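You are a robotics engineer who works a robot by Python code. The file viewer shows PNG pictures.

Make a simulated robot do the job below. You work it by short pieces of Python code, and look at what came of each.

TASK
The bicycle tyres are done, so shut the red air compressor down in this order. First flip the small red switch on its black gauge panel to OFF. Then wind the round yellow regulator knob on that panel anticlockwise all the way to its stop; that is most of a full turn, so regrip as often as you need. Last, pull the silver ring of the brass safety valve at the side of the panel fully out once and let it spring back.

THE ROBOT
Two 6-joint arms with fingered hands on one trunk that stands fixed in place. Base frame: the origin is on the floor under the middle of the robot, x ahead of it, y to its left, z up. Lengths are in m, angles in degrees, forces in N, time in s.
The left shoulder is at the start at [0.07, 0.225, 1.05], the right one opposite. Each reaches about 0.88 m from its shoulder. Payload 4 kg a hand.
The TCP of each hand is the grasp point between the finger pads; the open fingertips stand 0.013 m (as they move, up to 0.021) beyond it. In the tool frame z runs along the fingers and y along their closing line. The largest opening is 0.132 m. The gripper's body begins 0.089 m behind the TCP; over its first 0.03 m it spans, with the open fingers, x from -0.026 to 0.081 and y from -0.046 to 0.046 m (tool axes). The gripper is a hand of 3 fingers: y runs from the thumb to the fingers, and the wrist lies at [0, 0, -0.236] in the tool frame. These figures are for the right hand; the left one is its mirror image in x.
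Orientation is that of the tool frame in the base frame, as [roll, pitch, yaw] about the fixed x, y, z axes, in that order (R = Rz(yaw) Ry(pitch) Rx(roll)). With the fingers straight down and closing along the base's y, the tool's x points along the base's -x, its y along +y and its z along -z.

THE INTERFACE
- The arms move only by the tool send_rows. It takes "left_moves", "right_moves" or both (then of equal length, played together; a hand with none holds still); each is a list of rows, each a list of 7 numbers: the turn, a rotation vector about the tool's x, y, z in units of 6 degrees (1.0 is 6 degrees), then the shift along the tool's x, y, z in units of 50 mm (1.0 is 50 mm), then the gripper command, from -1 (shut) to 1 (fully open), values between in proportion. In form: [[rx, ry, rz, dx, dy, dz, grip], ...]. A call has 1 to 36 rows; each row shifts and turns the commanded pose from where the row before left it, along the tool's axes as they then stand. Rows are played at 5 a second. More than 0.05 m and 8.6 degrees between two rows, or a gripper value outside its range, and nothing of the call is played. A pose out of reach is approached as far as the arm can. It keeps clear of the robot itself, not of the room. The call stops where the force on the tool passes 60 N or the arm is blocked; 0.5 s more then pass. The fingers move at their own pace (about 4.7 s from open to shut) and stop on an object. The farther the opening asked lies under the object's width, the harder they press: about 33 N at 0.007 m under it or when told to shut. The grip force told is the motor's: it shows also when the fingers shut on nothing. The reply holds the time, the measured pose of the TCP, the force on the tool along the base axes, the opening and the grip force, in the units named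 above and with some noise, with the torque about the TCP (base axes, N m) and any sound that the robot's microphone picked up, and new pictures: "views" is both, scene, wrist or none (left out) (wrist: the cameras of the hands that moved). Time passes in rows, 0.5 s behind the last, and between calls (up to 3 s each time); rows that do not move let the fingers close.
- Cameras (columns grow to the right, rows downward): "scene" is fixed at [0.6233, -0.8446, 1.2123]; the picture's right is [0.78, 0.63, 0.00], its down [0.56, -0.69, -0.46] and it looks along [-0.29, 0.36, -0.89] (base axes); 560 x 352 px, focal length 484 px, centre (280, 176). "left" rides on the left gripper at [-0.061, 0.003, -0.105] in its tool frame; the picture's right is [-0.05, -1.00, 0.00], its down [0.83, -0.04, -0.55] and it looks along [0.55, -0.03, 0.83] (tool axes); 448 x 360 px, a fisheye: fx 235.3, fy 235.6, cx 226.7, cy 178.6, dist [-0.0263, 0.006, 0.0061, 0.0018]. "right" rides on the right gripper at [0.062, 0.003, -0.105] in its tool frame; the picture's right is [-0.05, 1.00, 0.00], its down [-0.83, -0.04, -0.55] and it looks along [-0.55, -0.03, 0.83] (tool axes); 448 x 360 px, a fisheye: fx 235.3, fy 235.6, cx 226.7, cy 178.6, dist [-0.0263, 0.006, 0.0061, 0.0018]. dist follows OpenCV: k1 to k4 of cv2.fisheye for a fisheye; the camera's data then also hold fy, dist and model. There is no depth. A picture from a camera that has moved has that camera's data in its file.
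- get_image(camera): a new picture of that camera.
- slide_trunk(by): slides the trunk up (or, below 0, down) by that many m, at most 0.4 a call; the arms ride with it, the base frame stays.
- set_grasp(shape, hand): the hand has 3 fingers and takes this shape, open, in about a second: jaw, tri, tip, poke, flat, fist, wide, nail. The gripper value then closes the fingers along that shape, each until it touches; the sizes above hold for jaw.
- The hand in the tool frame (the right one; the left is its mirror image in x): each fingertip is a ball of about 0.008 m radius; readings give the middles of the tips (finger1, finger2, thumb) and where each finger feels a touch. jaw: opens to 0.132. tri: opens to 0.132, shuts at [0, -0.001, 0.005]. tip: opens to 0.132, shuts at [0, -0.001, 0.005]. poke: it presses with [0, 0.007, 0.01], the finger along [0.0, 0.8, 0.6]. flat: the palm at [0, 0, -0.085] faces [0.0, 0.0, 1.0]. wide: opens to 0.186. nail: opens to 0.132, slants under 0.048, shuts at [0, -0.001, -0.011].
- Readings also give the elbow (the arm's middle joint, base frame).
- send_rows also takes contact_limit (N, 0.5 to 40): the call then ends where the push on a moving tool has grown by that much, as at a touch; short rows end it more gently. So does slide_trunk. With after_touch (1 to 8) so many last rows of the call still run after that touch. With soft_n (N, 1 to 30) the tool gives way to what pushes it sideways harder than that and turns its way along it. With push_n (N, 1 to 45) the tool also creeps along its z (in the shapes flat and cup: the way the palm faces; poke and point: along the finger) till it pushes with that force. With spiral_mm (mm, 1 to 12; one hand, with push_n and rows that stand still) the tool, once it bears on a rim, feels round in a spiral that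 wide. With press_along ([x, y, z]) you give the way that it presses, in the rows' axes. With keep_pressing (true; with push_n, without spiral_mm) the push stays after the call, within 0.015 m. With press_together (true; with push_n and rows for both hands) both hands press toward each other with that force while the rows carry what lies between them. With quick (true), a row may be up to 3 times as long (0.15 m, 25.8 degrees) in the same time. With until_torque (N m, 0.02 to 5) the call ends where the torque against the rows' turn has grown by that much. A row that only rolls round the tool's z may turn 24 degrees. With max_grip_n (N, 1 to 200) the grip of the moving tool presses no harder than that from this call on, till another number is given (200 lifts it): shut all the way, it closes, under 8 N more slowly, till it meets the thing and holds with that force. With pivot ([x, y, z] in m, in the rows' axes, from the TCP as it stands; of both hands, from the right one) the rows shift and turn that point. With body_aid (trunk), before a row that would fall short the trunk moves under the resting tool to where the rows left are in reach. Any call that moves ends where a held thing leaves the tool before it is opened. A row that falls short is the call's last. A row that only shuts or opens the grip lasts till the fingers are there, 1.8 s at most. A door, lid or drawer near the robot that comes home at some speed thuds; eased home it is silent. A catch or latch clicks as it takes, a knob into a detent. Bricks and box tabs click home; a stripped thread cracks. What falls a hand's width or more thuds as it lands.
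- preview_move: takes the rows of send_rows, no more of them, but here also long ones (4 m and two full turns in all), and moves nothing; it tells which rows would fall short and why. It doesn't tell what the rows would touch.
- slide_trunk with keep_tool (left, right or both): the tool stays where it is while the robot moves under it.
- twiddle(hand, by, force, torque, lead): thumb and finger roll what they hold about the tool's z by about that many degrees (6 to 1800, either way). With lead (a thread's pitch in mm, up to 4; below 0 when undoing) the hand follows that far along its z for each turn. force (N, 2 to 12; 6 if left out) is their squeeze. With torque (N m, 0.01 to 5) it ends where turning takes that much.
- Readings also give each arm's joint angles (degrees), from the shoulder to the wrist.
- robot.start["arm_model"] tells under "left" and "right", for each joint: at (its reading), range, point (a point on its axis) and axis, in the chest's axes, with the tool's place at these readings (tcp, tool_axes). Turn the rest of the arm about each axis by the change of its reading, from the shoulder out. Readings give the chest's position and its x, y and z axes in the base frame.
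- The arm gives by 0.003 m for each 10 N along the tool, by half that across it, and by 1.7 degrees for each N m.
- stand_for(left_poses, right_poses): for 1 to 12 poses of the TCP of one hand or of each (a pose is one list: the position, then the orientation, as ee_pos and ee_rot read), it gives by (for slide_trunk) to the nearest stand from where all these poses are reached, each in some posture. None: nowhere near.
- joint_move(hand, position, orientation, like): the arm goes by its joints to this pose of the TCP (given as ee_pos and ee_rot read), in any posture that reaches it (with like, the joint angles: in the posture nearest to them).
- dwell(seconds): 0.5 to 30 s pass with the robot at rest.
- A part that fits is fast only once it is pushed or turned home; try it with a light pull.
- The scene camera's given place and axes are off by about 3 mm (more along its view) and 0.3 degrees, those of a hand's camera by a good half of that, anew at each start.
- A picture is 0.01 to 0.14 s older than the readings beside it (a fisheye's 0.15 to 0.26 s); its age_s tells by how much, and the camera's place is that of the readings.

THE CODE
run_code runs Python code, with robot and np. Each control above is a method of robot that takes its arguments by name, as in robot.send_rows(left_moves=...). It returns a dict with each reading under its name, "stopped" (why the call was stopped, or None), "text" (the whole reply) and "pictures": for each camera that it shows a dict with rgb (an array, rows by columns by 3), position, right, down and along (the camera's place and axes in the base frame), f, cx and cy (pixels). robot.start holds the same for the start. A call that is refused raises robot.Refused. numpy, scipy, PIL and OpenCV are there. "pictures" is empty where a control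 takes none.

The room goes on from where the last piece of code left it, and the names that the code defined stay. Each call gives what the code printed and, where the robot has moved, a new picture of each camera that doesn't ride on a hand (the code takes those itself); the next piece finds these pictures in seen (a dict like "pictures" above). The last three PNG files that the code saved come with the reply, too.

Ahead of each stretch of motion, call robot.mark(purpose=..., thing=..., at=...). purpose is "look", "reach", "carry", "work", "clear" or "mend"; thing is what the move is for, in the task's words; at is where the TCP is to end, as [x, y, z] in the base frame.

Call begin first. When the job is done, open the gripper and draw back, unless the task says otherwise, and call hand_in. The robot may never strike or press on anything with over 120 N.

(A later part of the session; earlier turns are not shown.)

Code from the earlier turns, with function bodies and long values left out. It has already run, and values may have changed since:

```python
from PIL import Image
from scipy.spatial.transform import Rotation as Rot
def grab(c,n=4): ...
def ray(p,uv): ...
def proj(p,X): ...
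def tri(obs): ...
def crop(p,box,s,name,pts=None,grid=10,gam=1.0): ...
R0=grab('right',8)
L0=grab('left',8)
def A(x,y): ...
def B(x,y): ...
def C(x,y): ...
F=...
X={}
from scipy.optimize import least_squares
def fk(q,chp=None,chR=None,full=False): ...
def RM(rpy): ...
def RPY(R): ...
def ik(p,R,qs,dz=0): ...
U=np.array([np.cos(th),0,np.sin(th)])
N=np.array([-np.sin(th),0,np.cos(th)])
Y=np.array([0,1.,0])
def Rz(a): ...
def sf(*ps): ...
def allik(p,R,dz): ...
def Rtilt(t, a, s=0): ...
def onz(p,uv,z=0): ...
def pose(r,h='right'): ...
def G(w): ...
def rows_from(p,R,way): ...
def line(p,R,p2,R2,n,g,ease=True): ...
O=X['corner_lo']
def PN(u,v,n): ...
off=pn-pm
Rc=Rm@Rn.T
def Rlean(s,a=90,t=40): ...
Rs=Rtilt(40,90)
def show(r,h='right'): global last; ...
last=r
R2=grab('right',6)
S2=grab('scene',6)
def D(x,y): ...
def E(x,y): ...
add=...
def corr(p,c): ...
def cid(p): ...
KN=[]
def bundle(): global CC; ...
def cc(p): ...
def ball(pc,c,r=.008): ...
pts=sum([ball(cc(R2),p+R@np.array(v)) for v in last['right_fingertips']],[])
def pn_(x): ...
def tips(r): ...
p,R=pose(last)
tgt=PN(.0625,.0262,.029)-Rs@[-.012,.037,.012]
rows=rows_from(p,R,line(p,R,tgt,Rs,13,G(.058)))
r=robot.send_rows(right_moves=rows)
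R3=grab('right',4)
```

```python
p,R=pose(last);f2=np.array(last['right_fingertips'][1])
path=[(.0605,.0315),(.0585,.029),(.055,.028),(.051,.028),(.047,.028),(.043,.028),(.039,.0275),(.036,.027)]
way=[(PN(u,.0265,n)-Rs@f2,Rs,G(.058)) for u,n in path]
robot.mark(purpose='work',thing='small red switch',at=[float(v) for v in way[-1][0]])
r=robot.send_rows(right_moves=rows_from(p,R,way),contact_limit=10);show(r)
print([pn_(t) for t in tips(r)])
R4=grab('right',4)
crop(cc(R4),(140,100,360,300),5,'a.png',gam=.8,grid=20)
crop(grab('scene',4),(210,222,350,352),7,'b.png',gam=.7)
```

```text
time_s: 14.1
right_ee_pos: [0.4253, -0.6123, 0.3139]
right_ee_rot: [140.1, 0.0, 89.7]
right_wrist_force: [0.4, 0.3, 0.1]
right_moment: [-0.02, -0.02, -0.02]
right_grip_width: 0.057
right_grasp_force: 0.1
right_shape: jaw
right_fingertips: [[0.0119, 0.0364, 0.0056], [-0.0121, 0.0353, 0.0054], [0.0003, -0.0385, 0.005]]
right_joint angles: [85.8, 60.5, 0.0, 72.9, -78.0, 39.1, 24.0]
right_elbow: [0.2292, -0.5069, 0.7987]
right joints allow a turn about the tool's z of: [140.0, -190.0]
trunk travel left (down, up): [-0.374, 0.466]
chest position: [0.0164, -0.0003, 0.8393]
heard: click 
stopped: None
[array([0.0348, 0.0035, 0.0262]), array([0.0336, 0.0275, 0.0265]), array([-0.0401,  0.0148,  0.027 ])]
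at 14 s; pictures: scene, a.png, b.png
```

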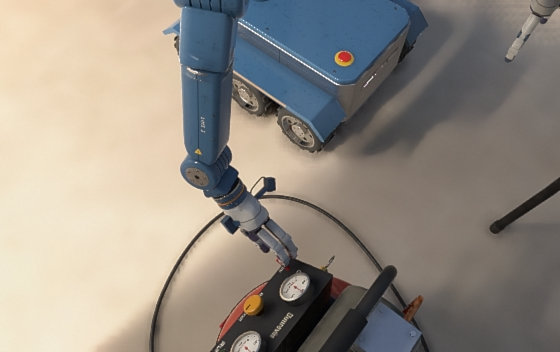

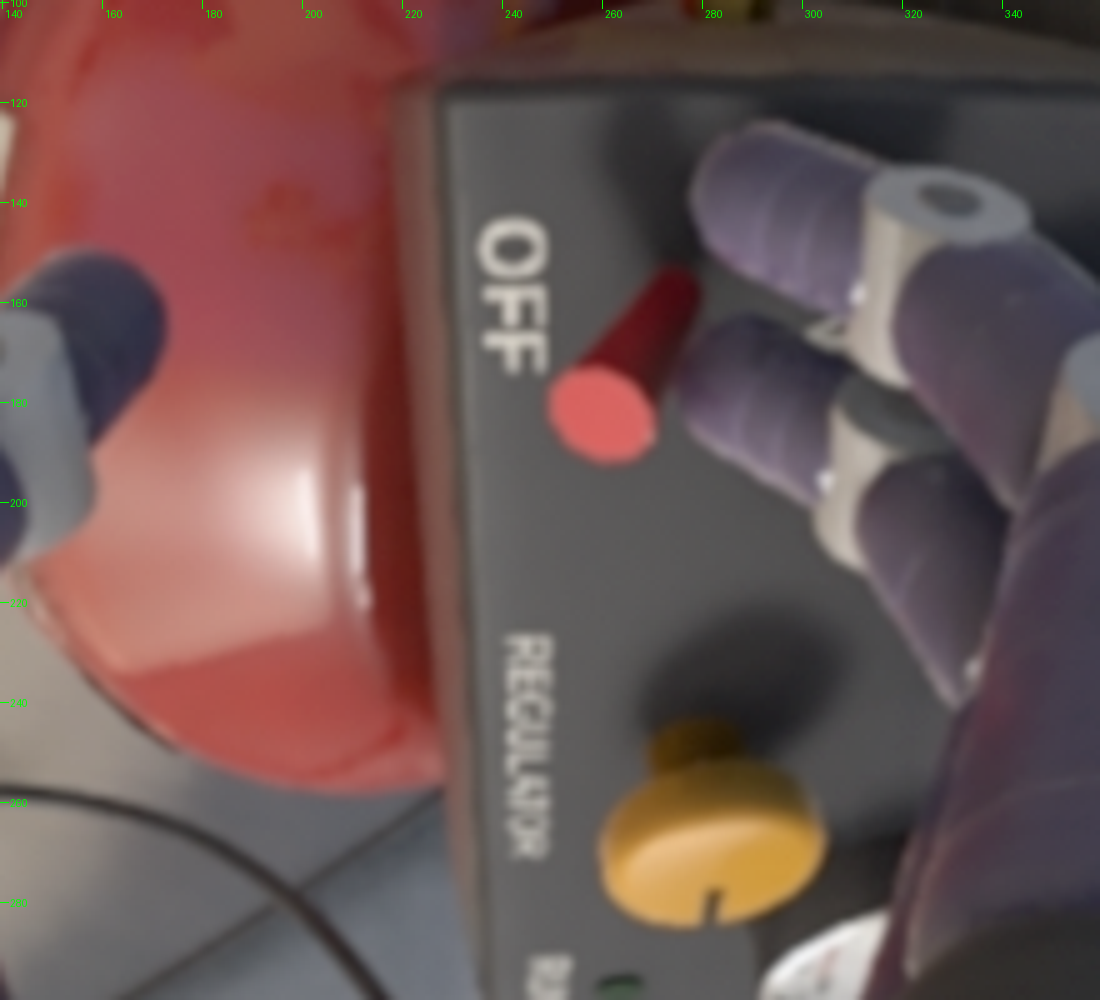

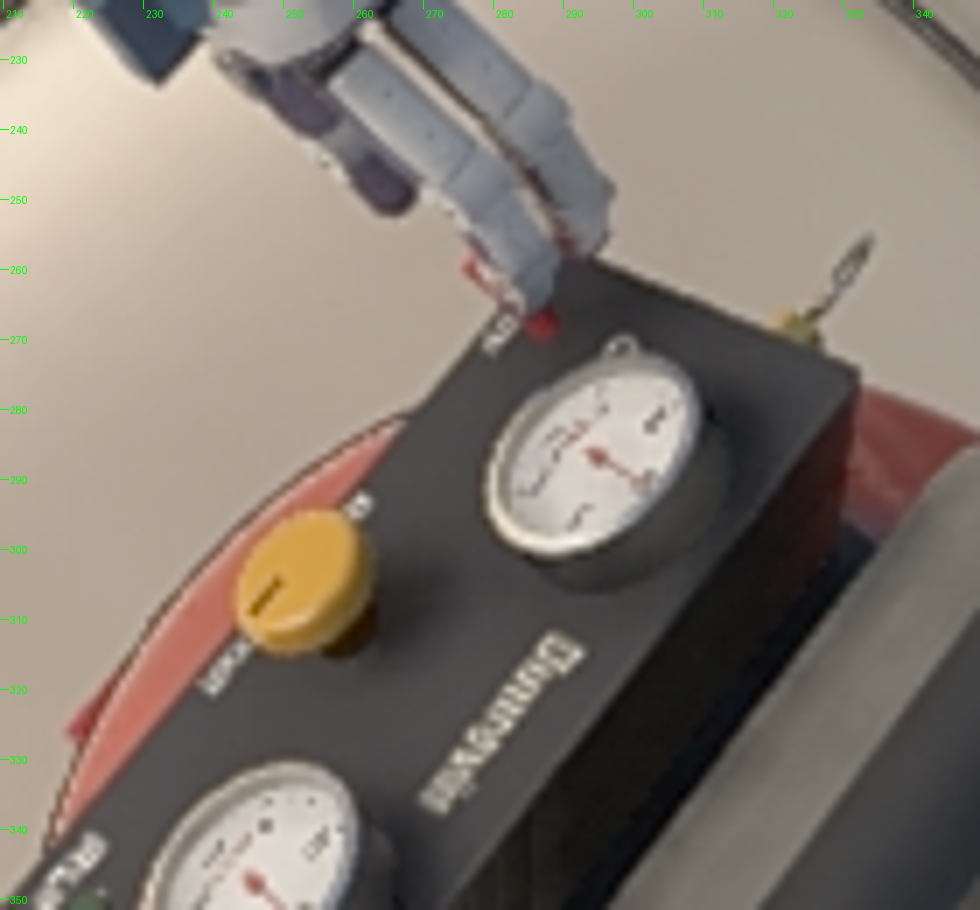

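```python
def H3(x,y): return (R3,np.array([120+x/5-.5,100+y/5-.5]))
def H4(x,y): return (R4,np.array([140+x/5-.5,100+y/5-.5]))
for k,o in {'corner_lo':H3(333,97),'sw_tip':H3(689,389),'knob_top':H3(648,851),'O':H3(736,239),'led':H3(602,980),'g2':H3(860,951),'knob_mark':H3(651,888)}.items(): F[k].append(o)
for k,o in {'corner_lo':H4(441,96),'knob_top':H4(713,869),'knob_mark':H4(712,907),'led':H4(620,989)}.items(): F[k].append(o)
bundle()
def circ(c,r,a=U,b=Y,n=24): return [c+r*(np.cos(t)*a+np.sin(t)*b) for t in np.linspace(0,2*np.pi,n,endpoint=False)]
K=X['knob_top']
kp=circ(K,.0165)+circ(K-.011*N,.018)+[K]
ims=[]
for pc in [R2,R3,R4]:
    c=proj(cc(pc),K).astype(int);crop(cc(pc),(c[0]-30,c[1]-35,c[0]+30,c[1]+25),7,'t.png',pts=kp,gam=.7);ims.append(np.array(Image.open('t.png')))
Image.fromarray(np.hstack(ims)).save('a.png')
import os;os.remove('t.png')
from scipy.interpolate import PchipInterpolator
p,R=pose(last);print(pn_(p))
Rk=Rtilt(40,188)
def spline(ps,ts,n): 
    f=PchipInterpolator(ts,np.array(ps));return [f(i) for i in range(1,n+1)]
u0,v0,n0=pn_(p);uk,vk,nk=pn_(K)
cs=spline([[u0,v0,n0,90],[u0+.005,v0,.055,90],[u0+.018,.05,.059,120],[uk,vk,.052,188]],[0,3,7,15],15)
way=[(PN(*c[:3]),Rtilt(40,c[3]),G(.058)) for c in cs]
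q=np.array(last['right_joint angles'])
for pp,RR,g in way:
    q,e=ik(pp-off,Rc@RR,q,-.21);print(pn_(pp),q.round(0),round(e,2))
rows=rows_from(p,R,way);print(np.abs(np.array(rows)).max(0))
print(robot.preview_move(right_moves=rows)['text'])
```

```text
[[-0.4 -0.3 -0.7 -0.2 -0.1 -0.5]
 [-0.3 -0.6  0.1 -0.5 -2.7  1.7]
 [ 0.3  0.3 -0.2 -0.4  0.6  0.2]] 0.7786847820974616
corner_lo [ 0.4462 -0.598   0.2906] [-0.0006  0.001   0.0006]
corner_hi [ 0.5431 -0.5982  0.3718] [0.1258 0.0012 0.0005]
sw_tip [ 0.4594 -0.6243  0.3405] [0.0416 0.0273 0.0304]
knob_top [ 0.4588 -0.7225  0.3364] [0.0385 0.1254 0.0276]
knob_mark [ 0.4571 -0.7313  0.3384] [0.0384 0.1342 0.0302]
g1 [ 0.5036 -0.6549  0.3616] [0.0889 0.0579 0.0181]
g2 [ 0.5033 -0.7875  0.3601] [0.0879 0.1905 0.0172]
ring_end [ 0.5151 -0.5371  0.2805] [ 0.0457 -0.0599 -0.0514]
led [ 0.4671 -0.8146  0.3135] [0.0301 0.2176 0.0047]
logo_end [ 0.5244 -0.7471  0.3575] [0.1023 0.15   0.0017]
O [ 0.4851 -0.6196  0.3251] [0.0514 0.0226 0.002 ]
ring_c [ 0.5146 -0.5524  0.2838] [ 0.0474 -0.0446 -0.0485]
[-0.0016  0.0153  0.0319]
[-0.0003  0.0153  0.0422] [ 89.  64.   0.  76. -81.  37.  21.] 0.0
[0.0014 0.0153 0.0505] [ 93.  67.   0.  78. -84.  35.  20.] 0.0
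[0.0034 0.0153 0.055 ] [ 95.  69.   0.  79. -85.  33.  20.] 0.0
[0.0061 0.019  0.0567] [ 96.  70.   0.  78. -87.  33.  24.] 0.0
[0.0095 0.0282 0.0579] [ 96.  70.   0.  76. -90.  33.  35.] 0.0
[0.0131 0.0395 0.0587] [ 95.  70.   0.  74. -93.  33.  49.] 0.0
[0.0164 0.05   0.059 ] [ 94.  69.   0.  71. -95.  34.  62.] 0.0
[0.0194 0.059  0.0589] [ 93.  68.   0.  69. -97.  35.  73.] 0.0
[0.0223 0.0682 0.0587] [ 91.  67.   0.  66. -98.  37.  84.] 0.0
[0.0252 0.0774 0.0583] [ 89.  66.   0.  64. -98.  38.  95.] 0.0
[0.028  0.0868 0.0576] [ 87.  65.   0.  60. -99.  40. 107.] 0.0
[0.0308 0.0962 0.0567] [ 84.  64.   0.  57. -99.  42. 119.] 0.0
[0.0334 0.1058 0.0555] [ 81.  63.   0.  53. -99.  44. 131.] 0.0
[0.036  0.1155 0.0539] [ 77.  62.   0.  49. -98.  46. 143.] 0.0
[0.0385 0.1254 0.052 ] [ 73.  60.   0.  44. -97.  48. 156.] 0.0
[0.01666663 0.03210595 1.63631466 0.20931197 0.200383   0.20518041
 0.12121212]
every row is in reach
right fingertips at the last pose, as now bent (base frame): [[0.452, -0.759, 0.358], [0.434, -0.755, 0.343], [0.451, -0.684, 0.357]]
at 14 s; pictures: scene, a.png
```

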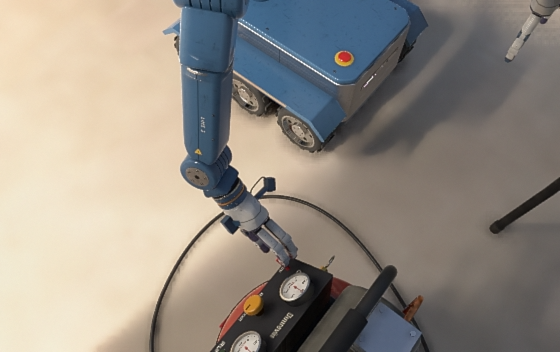

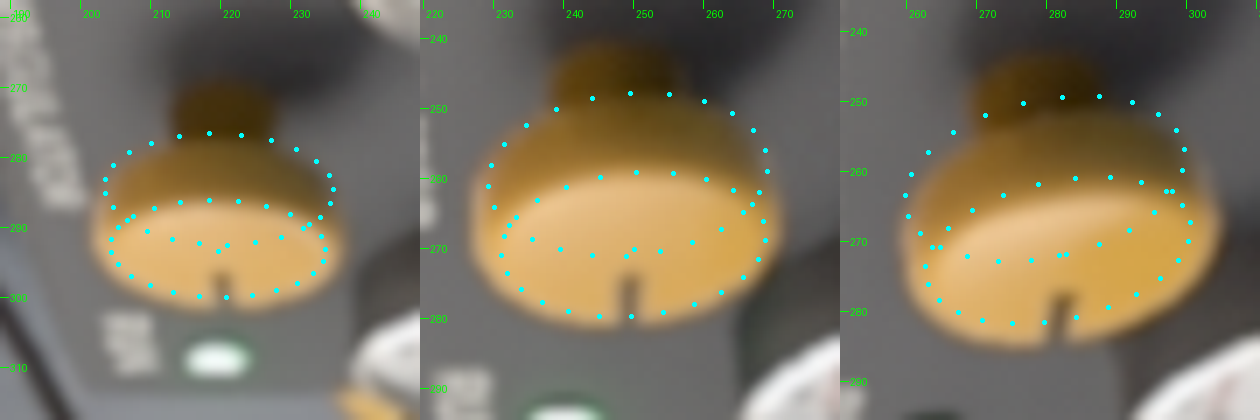

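```python
cs=spline([[u0,v0,n0,90],[u0+.006,v0,.055,90],[u0+.018,.05,.059,122],[.039,.125,.052,190]],[0,3,8,17],17)
way=[(PN(*c[:3]),Rtilt(40,c[3]),G(.058)) for c in cs]
rows=rows_from(p,R,way);print(np.abs(np.array(rows)).max(0))
robot.mark(purpose='reach',thing='yellow regulator knob',at=[float(v) for v in PN(.039,.125,.029)])
r=robot.send_rows(right_moves=rows);show(r)
print([pn_(t) for t in tips(r)])
R5=grab('right',5)
kp=circ(K+.001*N,.019)+[K]
crop(cc(R5),(100,70,360,290),5,'a.png',pts=kp+[X[k] for k in X],gam=.8,grid=20)
S5=grab('scene',4)
crop(S5,(190,222,350,352),7,'b.png',gam=.7)
```

```text
[0.01666663 0.03210595 1.41434286 0.1636932  0.18276641 0.2039366
 0.12121212]
time_s: 18.0
right_ee_pos: [0.4455, -0.7218, 0.3568]
right_ee_rot: [-171.3, -39.0, -13.4]
right_wrist_force: [0.3, 0.3, -0.9]
right_moment: [-0.01, 0.0, 0.01]
right_grip_width: 0.0576
right_grasp_force: 0.0
right_shape: jaw
right_fingertips: [[0.0119, 0.0364, 0.0056], [-0.0125, 0.0375, 0.0047], [0.0003, -0.0385, 0.005]]
right_joint angles: [73.6, 59.8, 0.0, 43.1, -98.3, 47.6, 159.4]
right_elbow: [0.2167, -0.5043, 0.7674]
right joints allow a turn about the tool's z of: [10.0, -330.0]
trunk travel left (down, up): [-0.374, 0.466]
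chest position: [0.0165, -0.0004, 0.8394] 
stopped: None
[array([0.0465, 0.1627, 0.0461]), array([0.0224, 0.1594, 0.0471]), array([0.0486, 0.0869, 0.0469])]
at 18 s; pictures: scene, a.png, b.png
```

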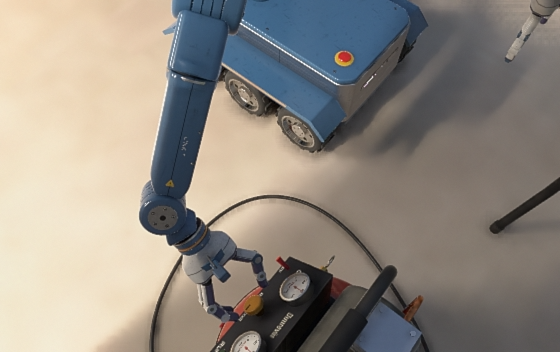

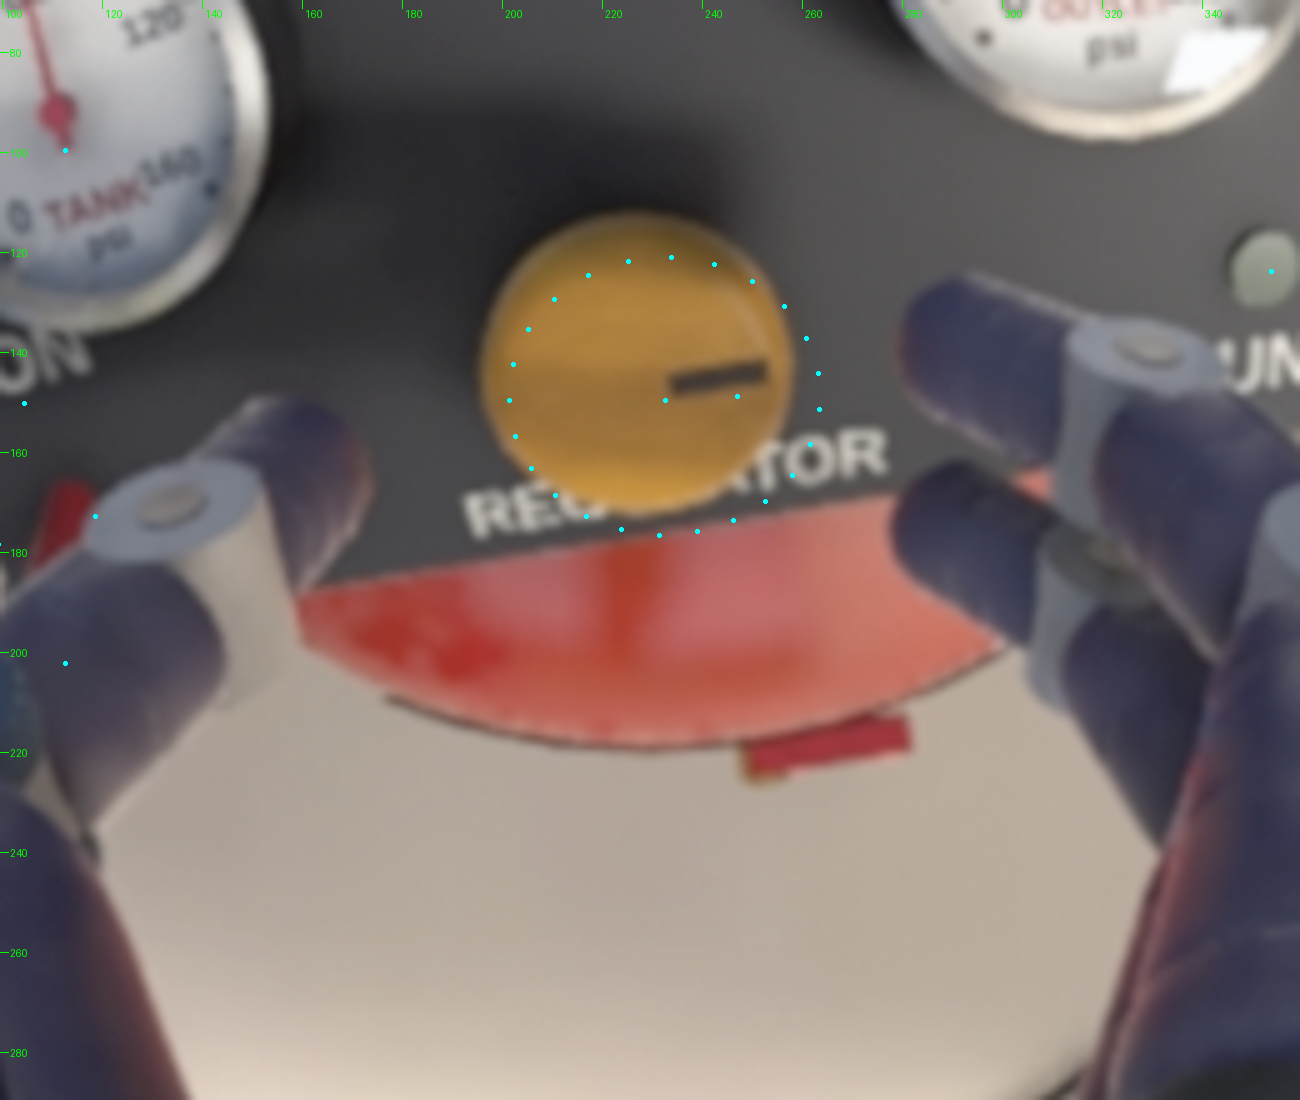

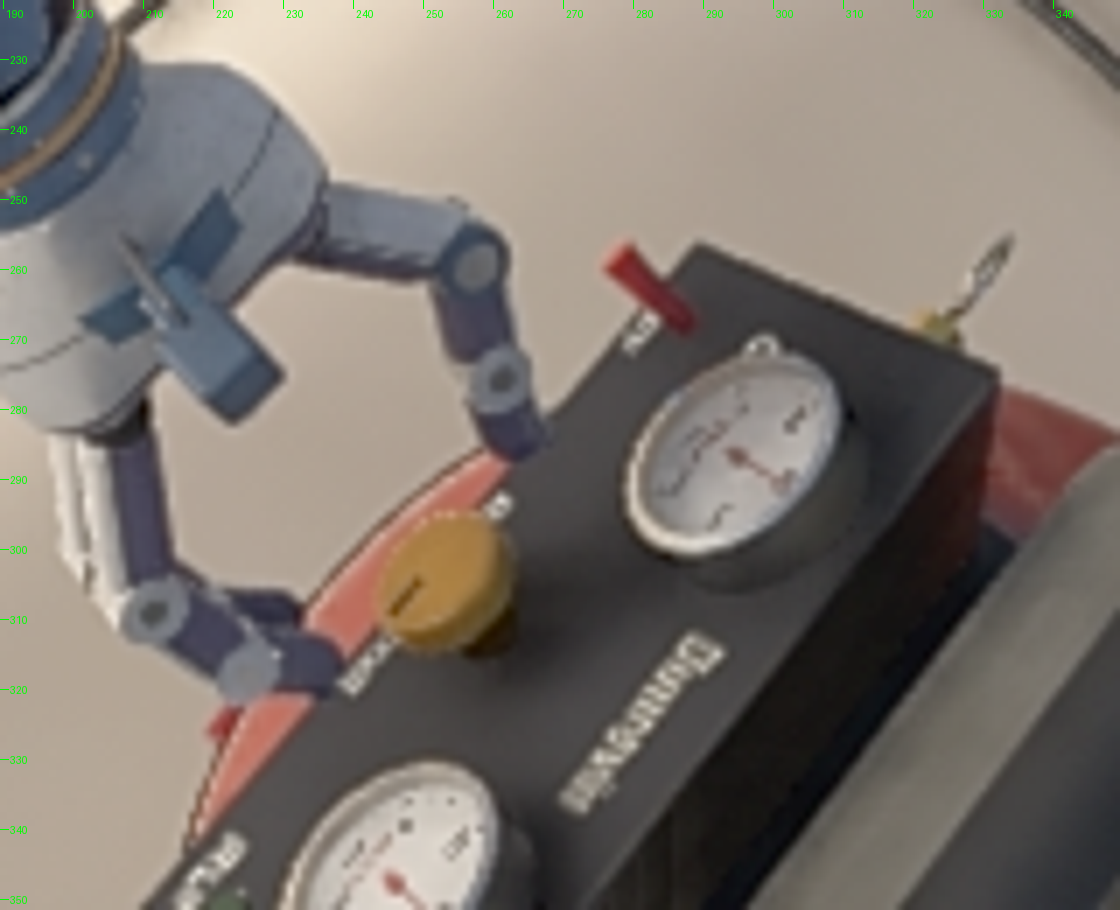

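```python
def H5(x,y): return (R5,np.array([100+x/5-.5,70+y/5-.5]))
for k,o in {'knob_top':H5(639,378),'knob_mark':H5(718,378),'g1':H5(57,113),'led':H5(1265,270)}.items(): F[k].append(o)
VW=[R0,R2,R3,R4,R5]
def vid(p):
    for i,v in enumerate(VW):
        if v is p: return i
def bundle2():
    global CC,VV
    ks=list(F); nv=len(VW); b=18+6*nv; x0=np.r_[np.zeros(b),np.concatenate([tri(F[k])[0] for k in ks])]
    sig=np.r_[[.003,.003,.006],[.005]*3,[.0018]*3,[.003]*3,[.0018]*3,[.003]*3,([.0007]*3+[.003]*3)*nv]
    def f(x):
        res=[x[:b]/sig];cache={}
        for i,k in enumerate(ks):
            for p,uv in F[k]:
                c=cid(p)
                if id(p) not in cache:
                    v=vid(p);cache[id(p)]=corr(p,x[6*c:6*c+6]+(x[18+6*v:24+6*v] if v is not None else 0))
                res.append((proj(cache[id(p)],x[b+3*i:b+3+3*i])-uv)/(.4 if c==0 else .6))
        return np.concatenate(res)
    s=least_squares(f,x0,loss='soft_l1',x_scale=.001);CC=s.x[:18].reshape(3,6);VV=s.x[18:b].reshape(-1,6);print((CC*1000).round(1),(VV*1000).round(1),np.sqrt(np.mean(s.fun**2)),sep='\n')
    for i,k in enumerate(ks): X[k]=s.x[b+3*i:b+3+3*i]
    for k in ks: print(k,X[k].round(4),pn_(X[k]))
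def cc(p): 
    v=vid(p);return corr(p,CC[cid(p)]+(VV[v] if v is not None and v<len(VV) else 0))
bundle2()
p,R=pose(last);print('tcp',pn_(p),'rot err',Rot.from_matrix(Rtilt(40,190).T@R).as_rotvec(degrees=True))
print('cam in tool',R.T@(R5['position']-p),R.T@R5['along'])
for pc in [R5,corr(R5,CC[1]),cc(R5)]:
    o,d=ray(pc,H5(639,378)[1]);k=o+d*((PN(0,0,.029)-o)@N)/(d@N);print(pn_(k),R.T@(k-p))
K=X['knob_top']
crop(corr(R5,CC[1]),(130,100,330,220),6,'a.png',pts=circ(K,.019)+sum([ball(R5,t) for t in tips(last)],[]),gam=.8,grid=20)
```

```text
[[ 0.4  0.1  0.2 -0.2  0.3  0.3]
 [ 1.4 -0.5 -0.2 -1.8 -1.5 -2.9]
 [ 0.5  0.2 -0.5 -0.4  1.6  0.1]]
[[ -0.3   0.1  -0.2  -0.1  -2.8  -0.5]
 [ -0.2  -0.2  -0.2  -0.1  -0.8  -0.5]
 [  0.7   0.2   0.1  -1.5   1.    1.1]
 [  0.   -0.7  -0.    0.8  -0.6   0.8]
 [  0.2   0.4   0.2  -0.9   1.2 -16.5]]
0.6987618689709673
corner_lo [ 0.4474 -0.598   0.2919] [0.0012 0.0009 0.0009]
corner_hi [ 0.5443 -0.5981  0.3728] [0.1274 0.0011 0.0005]
sw_tip [ 0.4606 -0.6245  0.3426] [0.0439 0.0274 0.0312]
knob_top [ 0.4601 -0.7219  0.3387] [0.041  0.1249 0.0285]
knob_mark [ 0.4584 -0.7311  0.3406] [0.0408 0.134  0.0311]
g1 [ 0.5052 -0.6553  0.363 ] [0.0911 0.0583 0.0181]
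g2 [ 0.5047 -0.787   0.3628] [0.0906 0.1899 0.0184]
ring_end [ 0.5159 -0.5373  0.2811] [ 0.0467 -0.0597 -0.0514]
led [ 0.4682 -0.814   0.316 ] [0.0326 0.217  0.006 ]
logo_end [ 0.5255 -0.7467  0.3594] [0.1044 0.1497 0.0024]
O [ 0.4863 -0.6199  0.3271] [0.0536 0.0228 0.0028]
ring_c [ 0.5155 -0.5525  0.2845] [ 0.0486 -0.0445 -0.0486]
tcp [0.0414 0.1248 0.0518] rot err [ 0.13372612 -0.22031694  0.37603145]
cam in tool [ 0.06139605  0.0019618  -0.10504088] [-0.55294687 -0.03063534  0.83261799]
[0.0421 0.1236 0.029 ] [ 0.00056286 -0.00118017  0.02280183]
[0.0421 0.1248 0.029 ] [ 8.01905127e-04 -7.63551330e-05  2.27983494e-02]
[0.0415 0.1247 0.029 ] [ 1.89669874e-04 -6.29591254e-05  2.28006772e-02]
at 18 s; pictures: a.png
```

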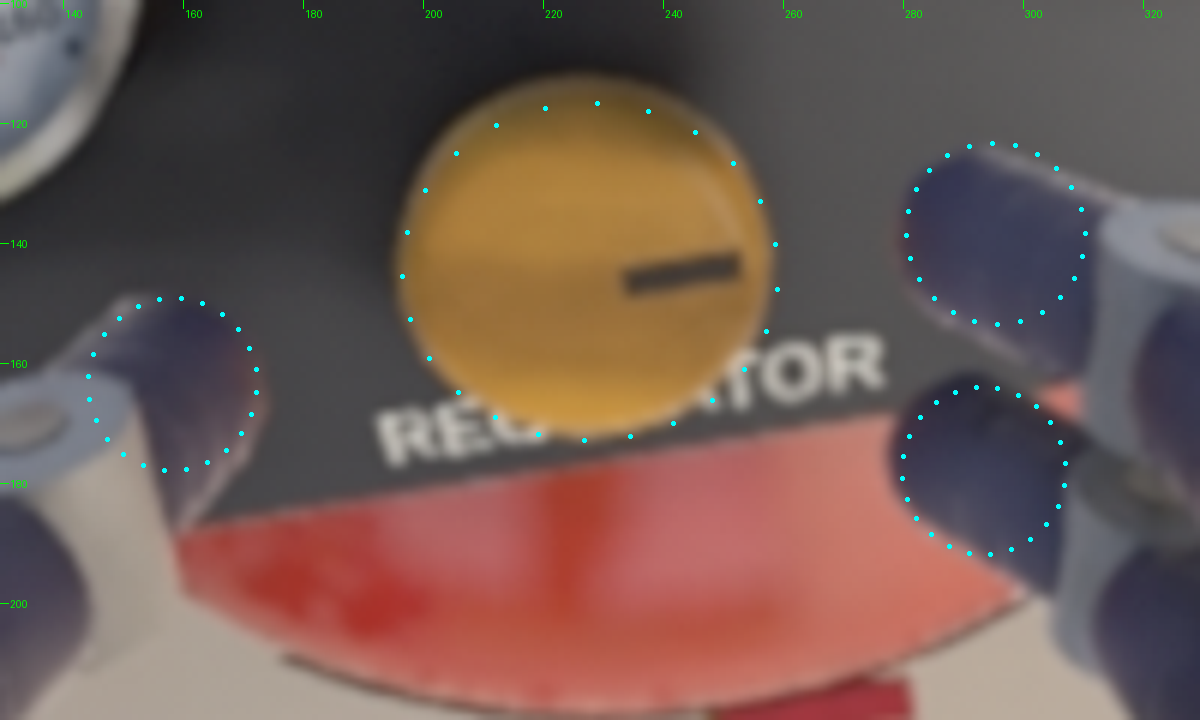

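```python
robot.mark(purpose='reach',thing='yellow regulator knob',at=[float(v) for v in K])
rows=[[0,0,.15,0,0,d/.05,G(w)] for d,w in [(.005,.055),(.007,.052),(.006,.049),(.004,.046),(.0012,.043)]]+[[0,0,0,0,0,0,-1]]*2
r=robot.send_rows(right_moves=rows,max_grip_n=16);show(r)
print(pn_(pose(r)[0]),[pn_(t) for t in tips(r)])
R6=grab('right',4)
crop(cc(R6),(80,20,380,240),4,'a.png',pts=circ(K,.019),gam=.8,grid=20)
S6=grab('scene',4)
crop(S6,(190,222,350,352),7,'b.png',gam=.7)
```

```text
time_s: 21.2
right_ee_pos: [0.4591, -0.7218, 0.3398]
right_ee_rot: [-168.3, -38.7, -18.7]
right_wrist_force: [-0.2, -1.9, 0.3]
right_mean force: [-0.66, -2.12, 0.01]
right_moment: [-0.04, 0.0, -0.03]
right_grip_width: 0.0298
right_grasp_force: 11.0
right_shape: jaw
right_fingertips: [[0.0121, 0.0196, 0.0048], [-0.0118, 0.0191, 0.0048], [0.0002, -0.026, 0.0043]]
right_touch: [[0.0089, 0.0155, 0.007], [-0.0094, 0.0141, 0.0076], [0.0009, -0.0198, 0.0051]]
right_joint angles: [64.0, 55.5, 0.0, 34.2, -91.8, 49.5, 167.9]
right_elbow: [0.2209, -0.4908, 0.7352]
right joints allow a turn about the tool's z of: [0.0, -340.0]
trunk travel left (down, up): [-0.374, 0.466]
chest position: [0.0164, -0.0005, 0.8394] 
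stopped: None
[0.0409 0.1248 0.03  ] [array([0.0477, 0.1468, 0.0253]), array([0.0247, 0.1403, 0.0253]), array([0.0476, 0.0997, 0.0256])]
at 21 s; pictures: scene, a.png, b.png
```

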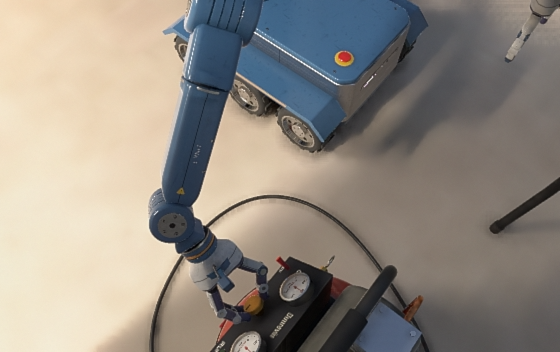

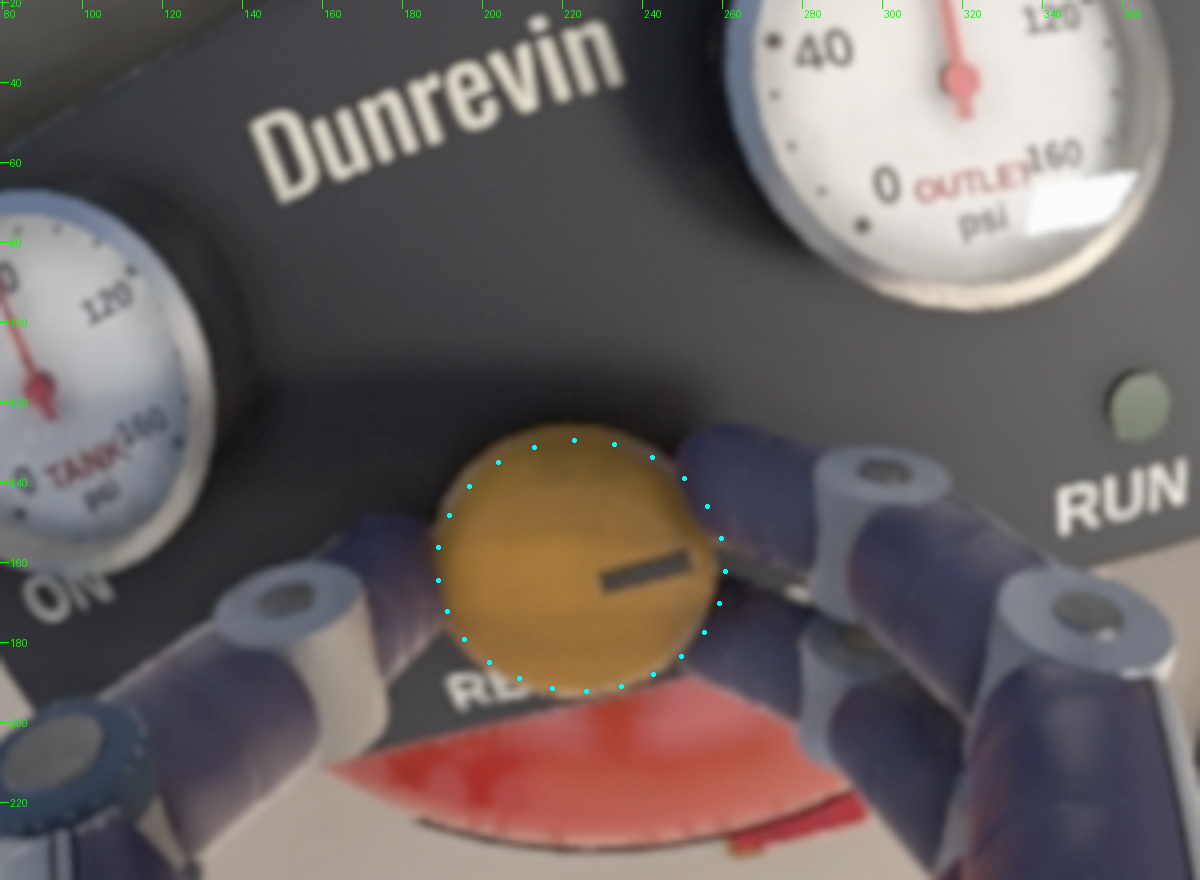

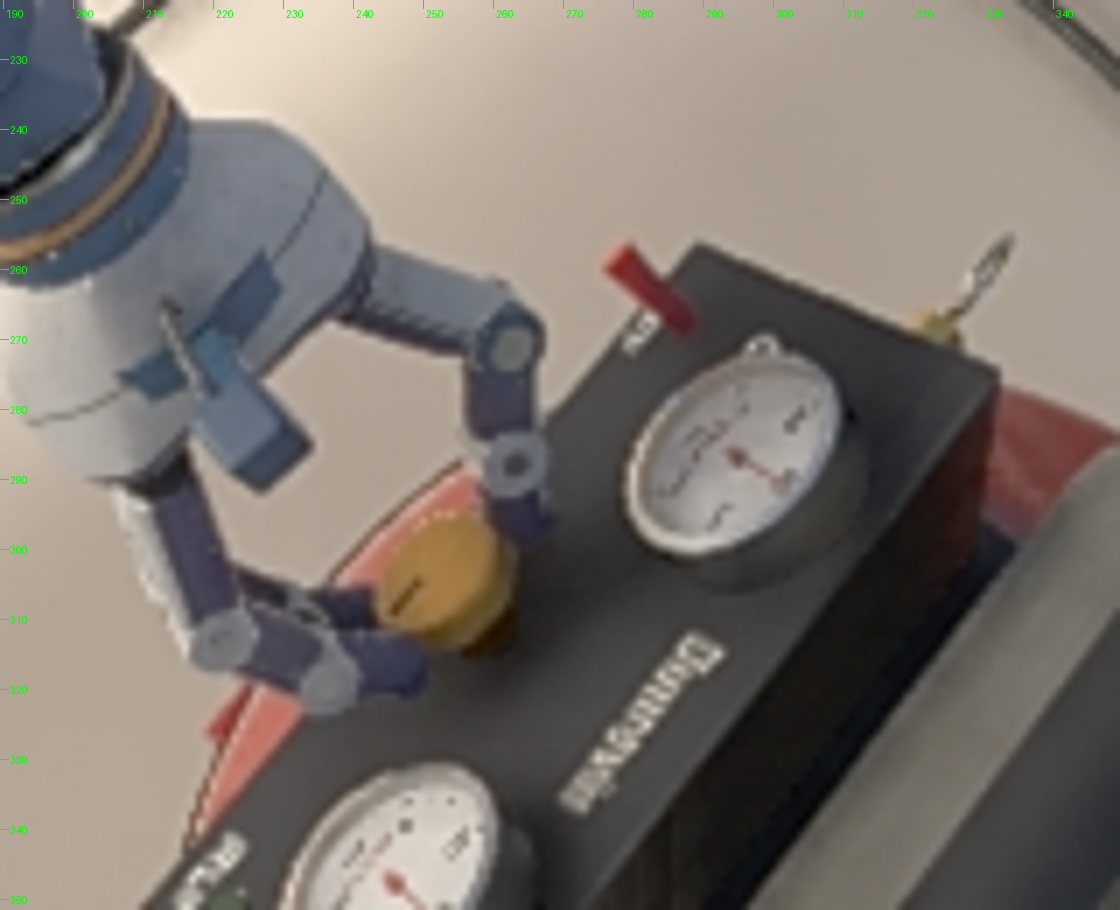

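```python
robot.mark(purpose='work',thing='yellow regulator knob',at=[float(v) for v in pose(last)[0]])
Rg=pose(last)[1]
st=[4,7]+[8.4]*22+[6]
rows=[[0,0,-a/6,0,0,(.0003/.05 if i<4 else 0),-1] for i,a in enumerate(st)]
r=robot.send_rows(right_moves=rows,until_torque=.25,pivot=[0,-.0008,0]);show(r)
def roll(r): M=Rtilt(40,0).T@pose(r)[1];return np.degrees(np.arctan2(M[1,0],M[0,0]))
print(pn_(pose(r)[0]),roll(r),'torque',np.array(r['right_moment'])@N)
R7=grab('right',3)
crop(cc(R7),(40,0,420,320),3,'a.png',gam=.8,grid=20)
crop(grab('scene',4),(190,222,350,352),7,'b.png',gam=.7)
```

```text
time_s: 26.6
right_ee_pos: [0.4591, -0.7184, 0.3409]
right_ee_rot: [-174.4, 39.9, -170.4]
right_wrist_force: [-2.5, 3.6, 5.2]
right_moment: [0.1, -0.01, 0.01]
right_grip_width: 0.03
right_grasp_force: 15.6
right_shape: jaw
right_fingertips: [[0.0121, 0.0196, 0.0048], [-0.0118, 0.0191, 0.0048], [0.0, -0.0247, 0.003]]
right_touch: [[0.0103, 0.015, 0.0076], [-0.0091, 0.0148, 0.0071], [-0.0001, -0.0195, 0.005]]
right_joint angles: [63.4, 55.3, 0.0, 33.4, -92.1, 50.2, -32.9]
right_elbow: [0.2204, -0.4902, 0.7311]
right joints allow a turn about the tool's z of: [200.0, -140.0]
trunk travel left (down, up): [-0.374, 0.466]
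chest position: [0.0161, 0.0001, 0.8394] 
stopped: None
[0.0416 0.1214 0.0309] -7.350619478643501 torque -0.056618316537464145
at 27 s; pictures: scene, a.png, b.png
```

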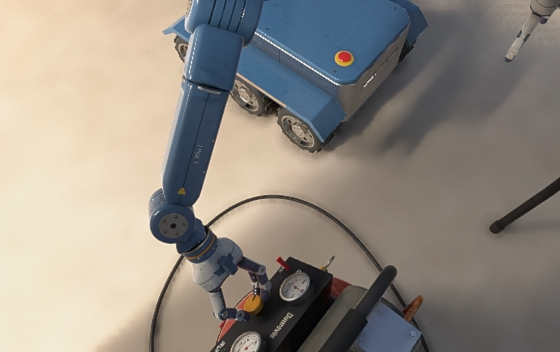

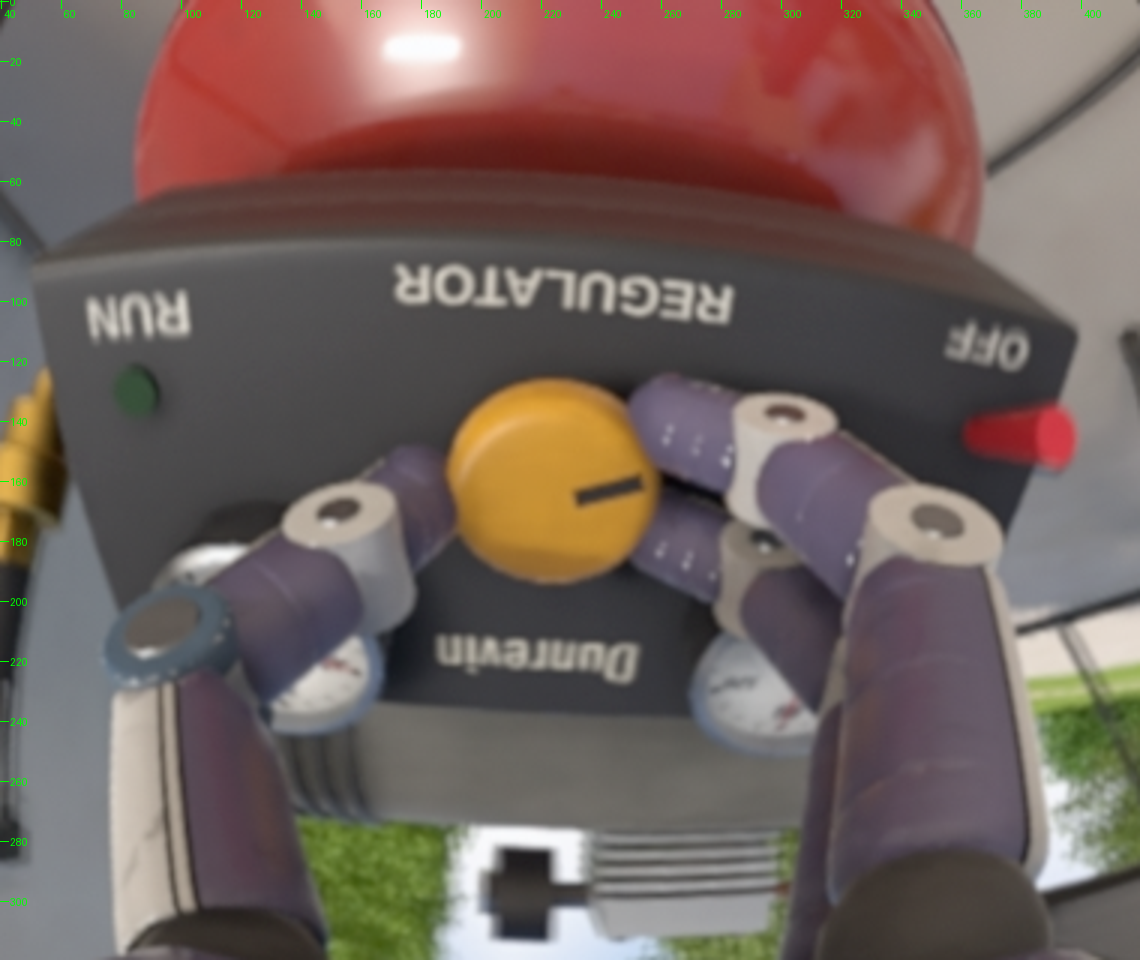

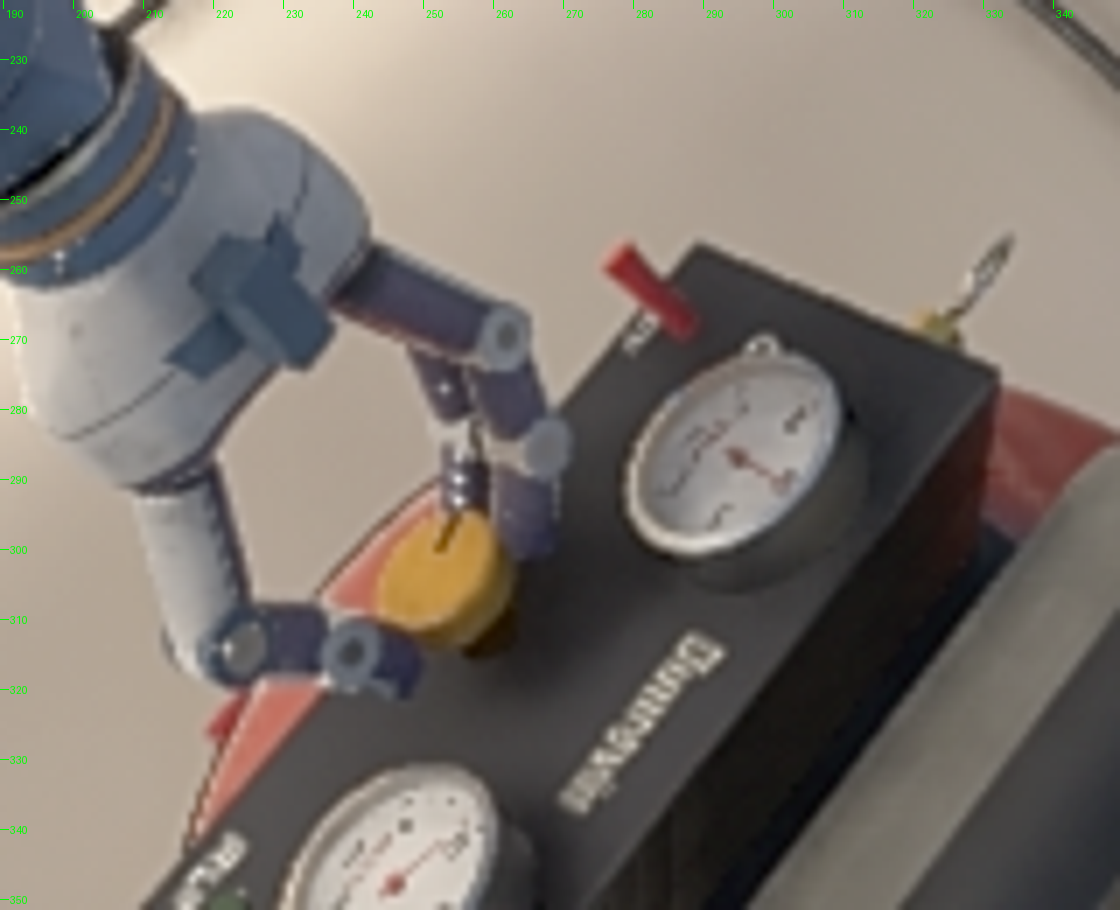

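```python
st=[4]+[7]*8+[5]*4+[3.5]*16
print(sum(st))
rows=[[0,0,-a/6,0,0,0,-1] for a in st]
r=robot.send_rows(right_moves=rows,until_torque=.2,pivot=[0,-.0015,0]);show(r)
print(pn_(pose(r)[0]),roll(r),'torque',np.array(r['right_moment'])@N)
R8=grab('right',3)
crop(cc(R8),(40,0,420,320),3,'a.png',gam=.8,grid=20)
crop(grab('scene',4),(190,222,350,352),7,'b.png',gam=.7)
```

```text
136.0
time_s: 30.8
right_ee_pos: [0.4581, -0.7204, 0.3376]
right_ee_rot: [-140.4, -6.2, -82.0]
right_wrist_force: [-1.5, 1.0, 2.6]
right_moment: [0.1, 0.05, -0.16]
right_grip_width: 0.03
right_grasp_force: 16.0
right_shape: jaw
right_fingertips: [[0.0127, 0.0186, 0.0058], [-0.0116, 0.018, 0.0055], [0.0004, -0.0261, 0.0027]]
right_touch: [[0.0094, 0.0134, 0.006], [-0.0097, 0.0131, 0.0058], [-0.0002, -0.0202, 0.0048]]
right_joint angles: [62.8, 55.3, 0.0, 32.9, -92.1, 50.2, -125.4]
right_elbow: [0.2212, -0.4922, 0.732]
right joints allow a turn about the tool's z of: [290.0, -50.0]
trunk travel left (down, up): [-0.374, 0.466]
chest position: [0.0162, -0.0001, 0.8393]
stopped in row 19 (right hand): the torque grew by the amount asked; the commanded pose is now the measured one 
stopped: stopped in row 19 (right hand): the torque grew by the amount asked; the commanded pose is now the measured one
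[0.0387 0.1234 0.029 ] -100.10270592216446 torque -0.18684587186769042
at 31 s; pictures: scene, a.png, b.png
```

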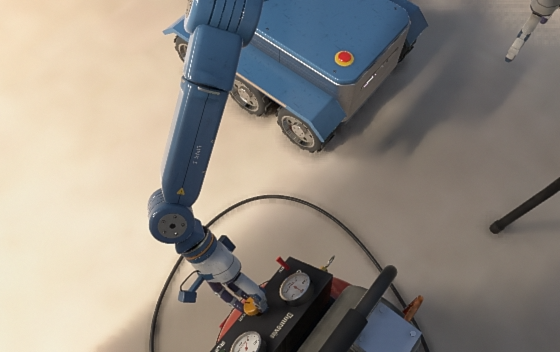

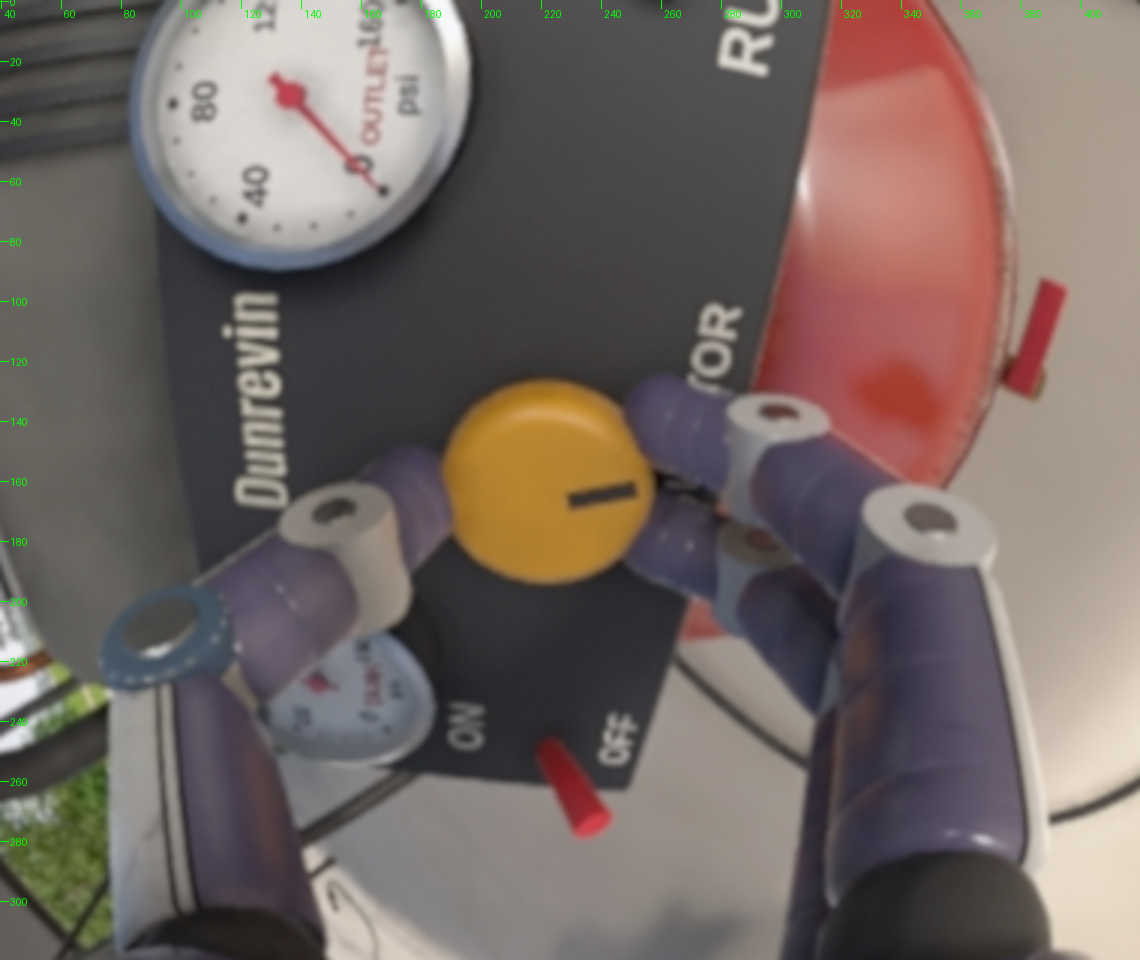

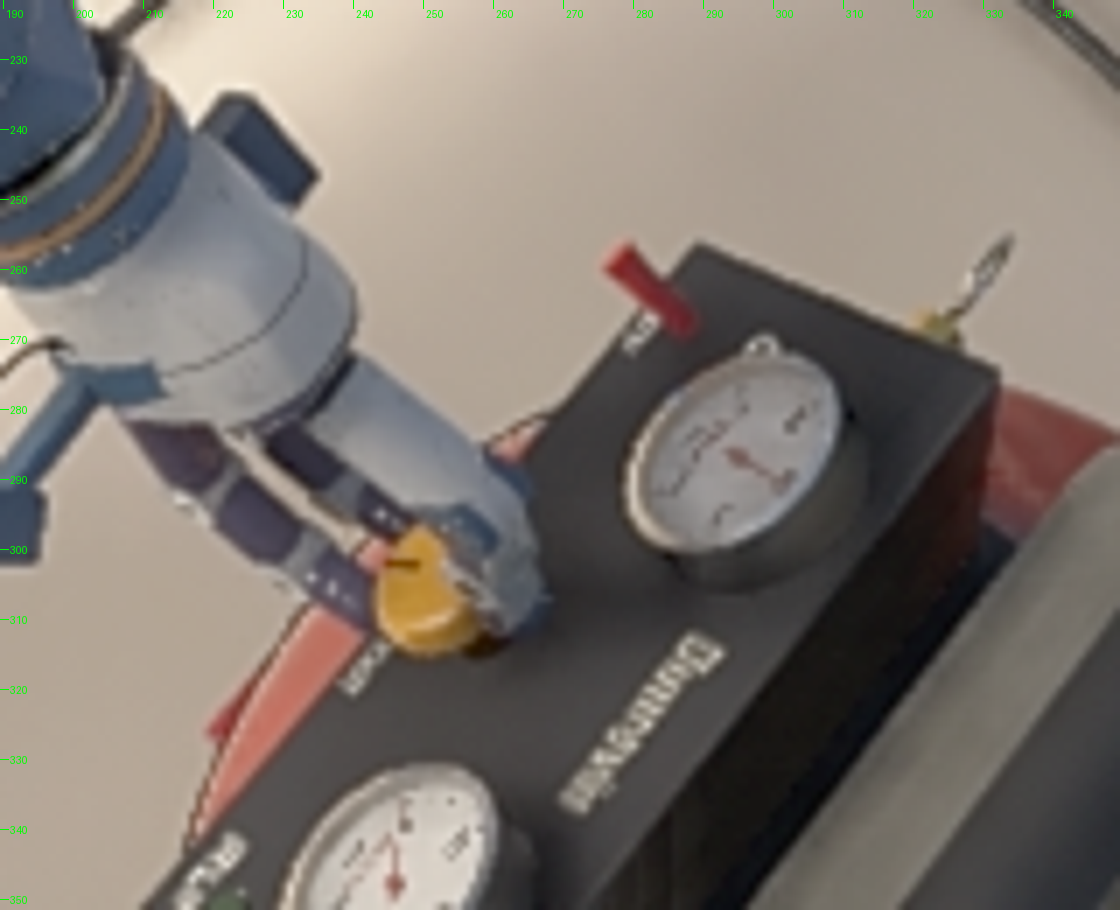

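```python
# thumb's last joint in the tool frame
CT=dict(R5);CT['position']=np.array([.062,.003,-.105]);CT['right']=np.array([-.05,.9987,0]);CT['down']=np.array([-.831,-.042,-.554]);CT['along']=np.array([-.553,-.028,.833])
for nm,uv,tp in [('0.132',(266/3,524/3),(-.075,.004)),('0.058',(100+170/5,70+505/5),(-.0385,.005)),('0.03',(80+286/4,20+600/4),(-.026,.004))]:
    o,d=ray(CT,uv);j=o+d*(.0105-o[0])/d[0];v=np.array(tp)-j[1:];print(nm,j.round(4),np.linalg.norm(v).round(4),np.degrees(np.arctan2(v[0],v[1])).round())
# ring fit
wire=[E(*a) for a in [(350,135),(293,165),(277,232),(283,320),(325,405),(415,452),(483,375),(480,295),(435,190)]]+[A(906,137),A(858,205),A(874,172),A(897,165),B(925,440),B(925,480),B(993,462),B(903,460)]
wire=[(cc(p_),uv) for p_,uv in wire]
def ringpts(x,n=240):
    a=np.array([np.sin(x[4]),0,np.cos(x[4])]);return circ(x[:3],x[3],a,Y,n)
def f(x):
    P_=ringpts(x,120);res=[]
    for pc,uv in wire:
        q=np.array([proj(pc,t) for t in P_]);a=q;b=np.roll(q,1,0);ab=b-a
        t=np.clip(((uv-a)*ab).sum(1)/(ab*ab).sum(1),0,1);res.append(np.linalg.norm(a+t[:,None]*ab-uv,axis=1).min())
    return res
s=least_squares(f,np.r_[X['ring_c'],.014,0],x_scale=[.001]*4+[.05]);print(s.x,np.round(s.fun,1));RG=s.x
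crop(cc(R2),(180,80,260,170),10,'a.png',pts=ringpts(RG,24),gam=.7)
crop(cc(S5),(310,245,350,285),20,'b.png',pts=ringpts(RG,24),gam=.8)
```

```text
0.132 [ 0.0105 -0.0684 -0.0187] 0.0237 -16.0
0.058 [ 0.0105 -0.0424 -0.0179] 0.0232 10.0
0.03 [ 0.0105 -0.0335 -0.0179] 0.0231 19.0
[ 0.51549867 -0.55319159  0.28329364  0.01468156  0.03319298] [0.1 0.1 0.5 0.1 0.  0.2 0.1 0.1 0.1 0.3 0.3 0.1 0.5 1.1 0.1 0.  0.2]
at 31 s; pictures: a.png, b.png
```

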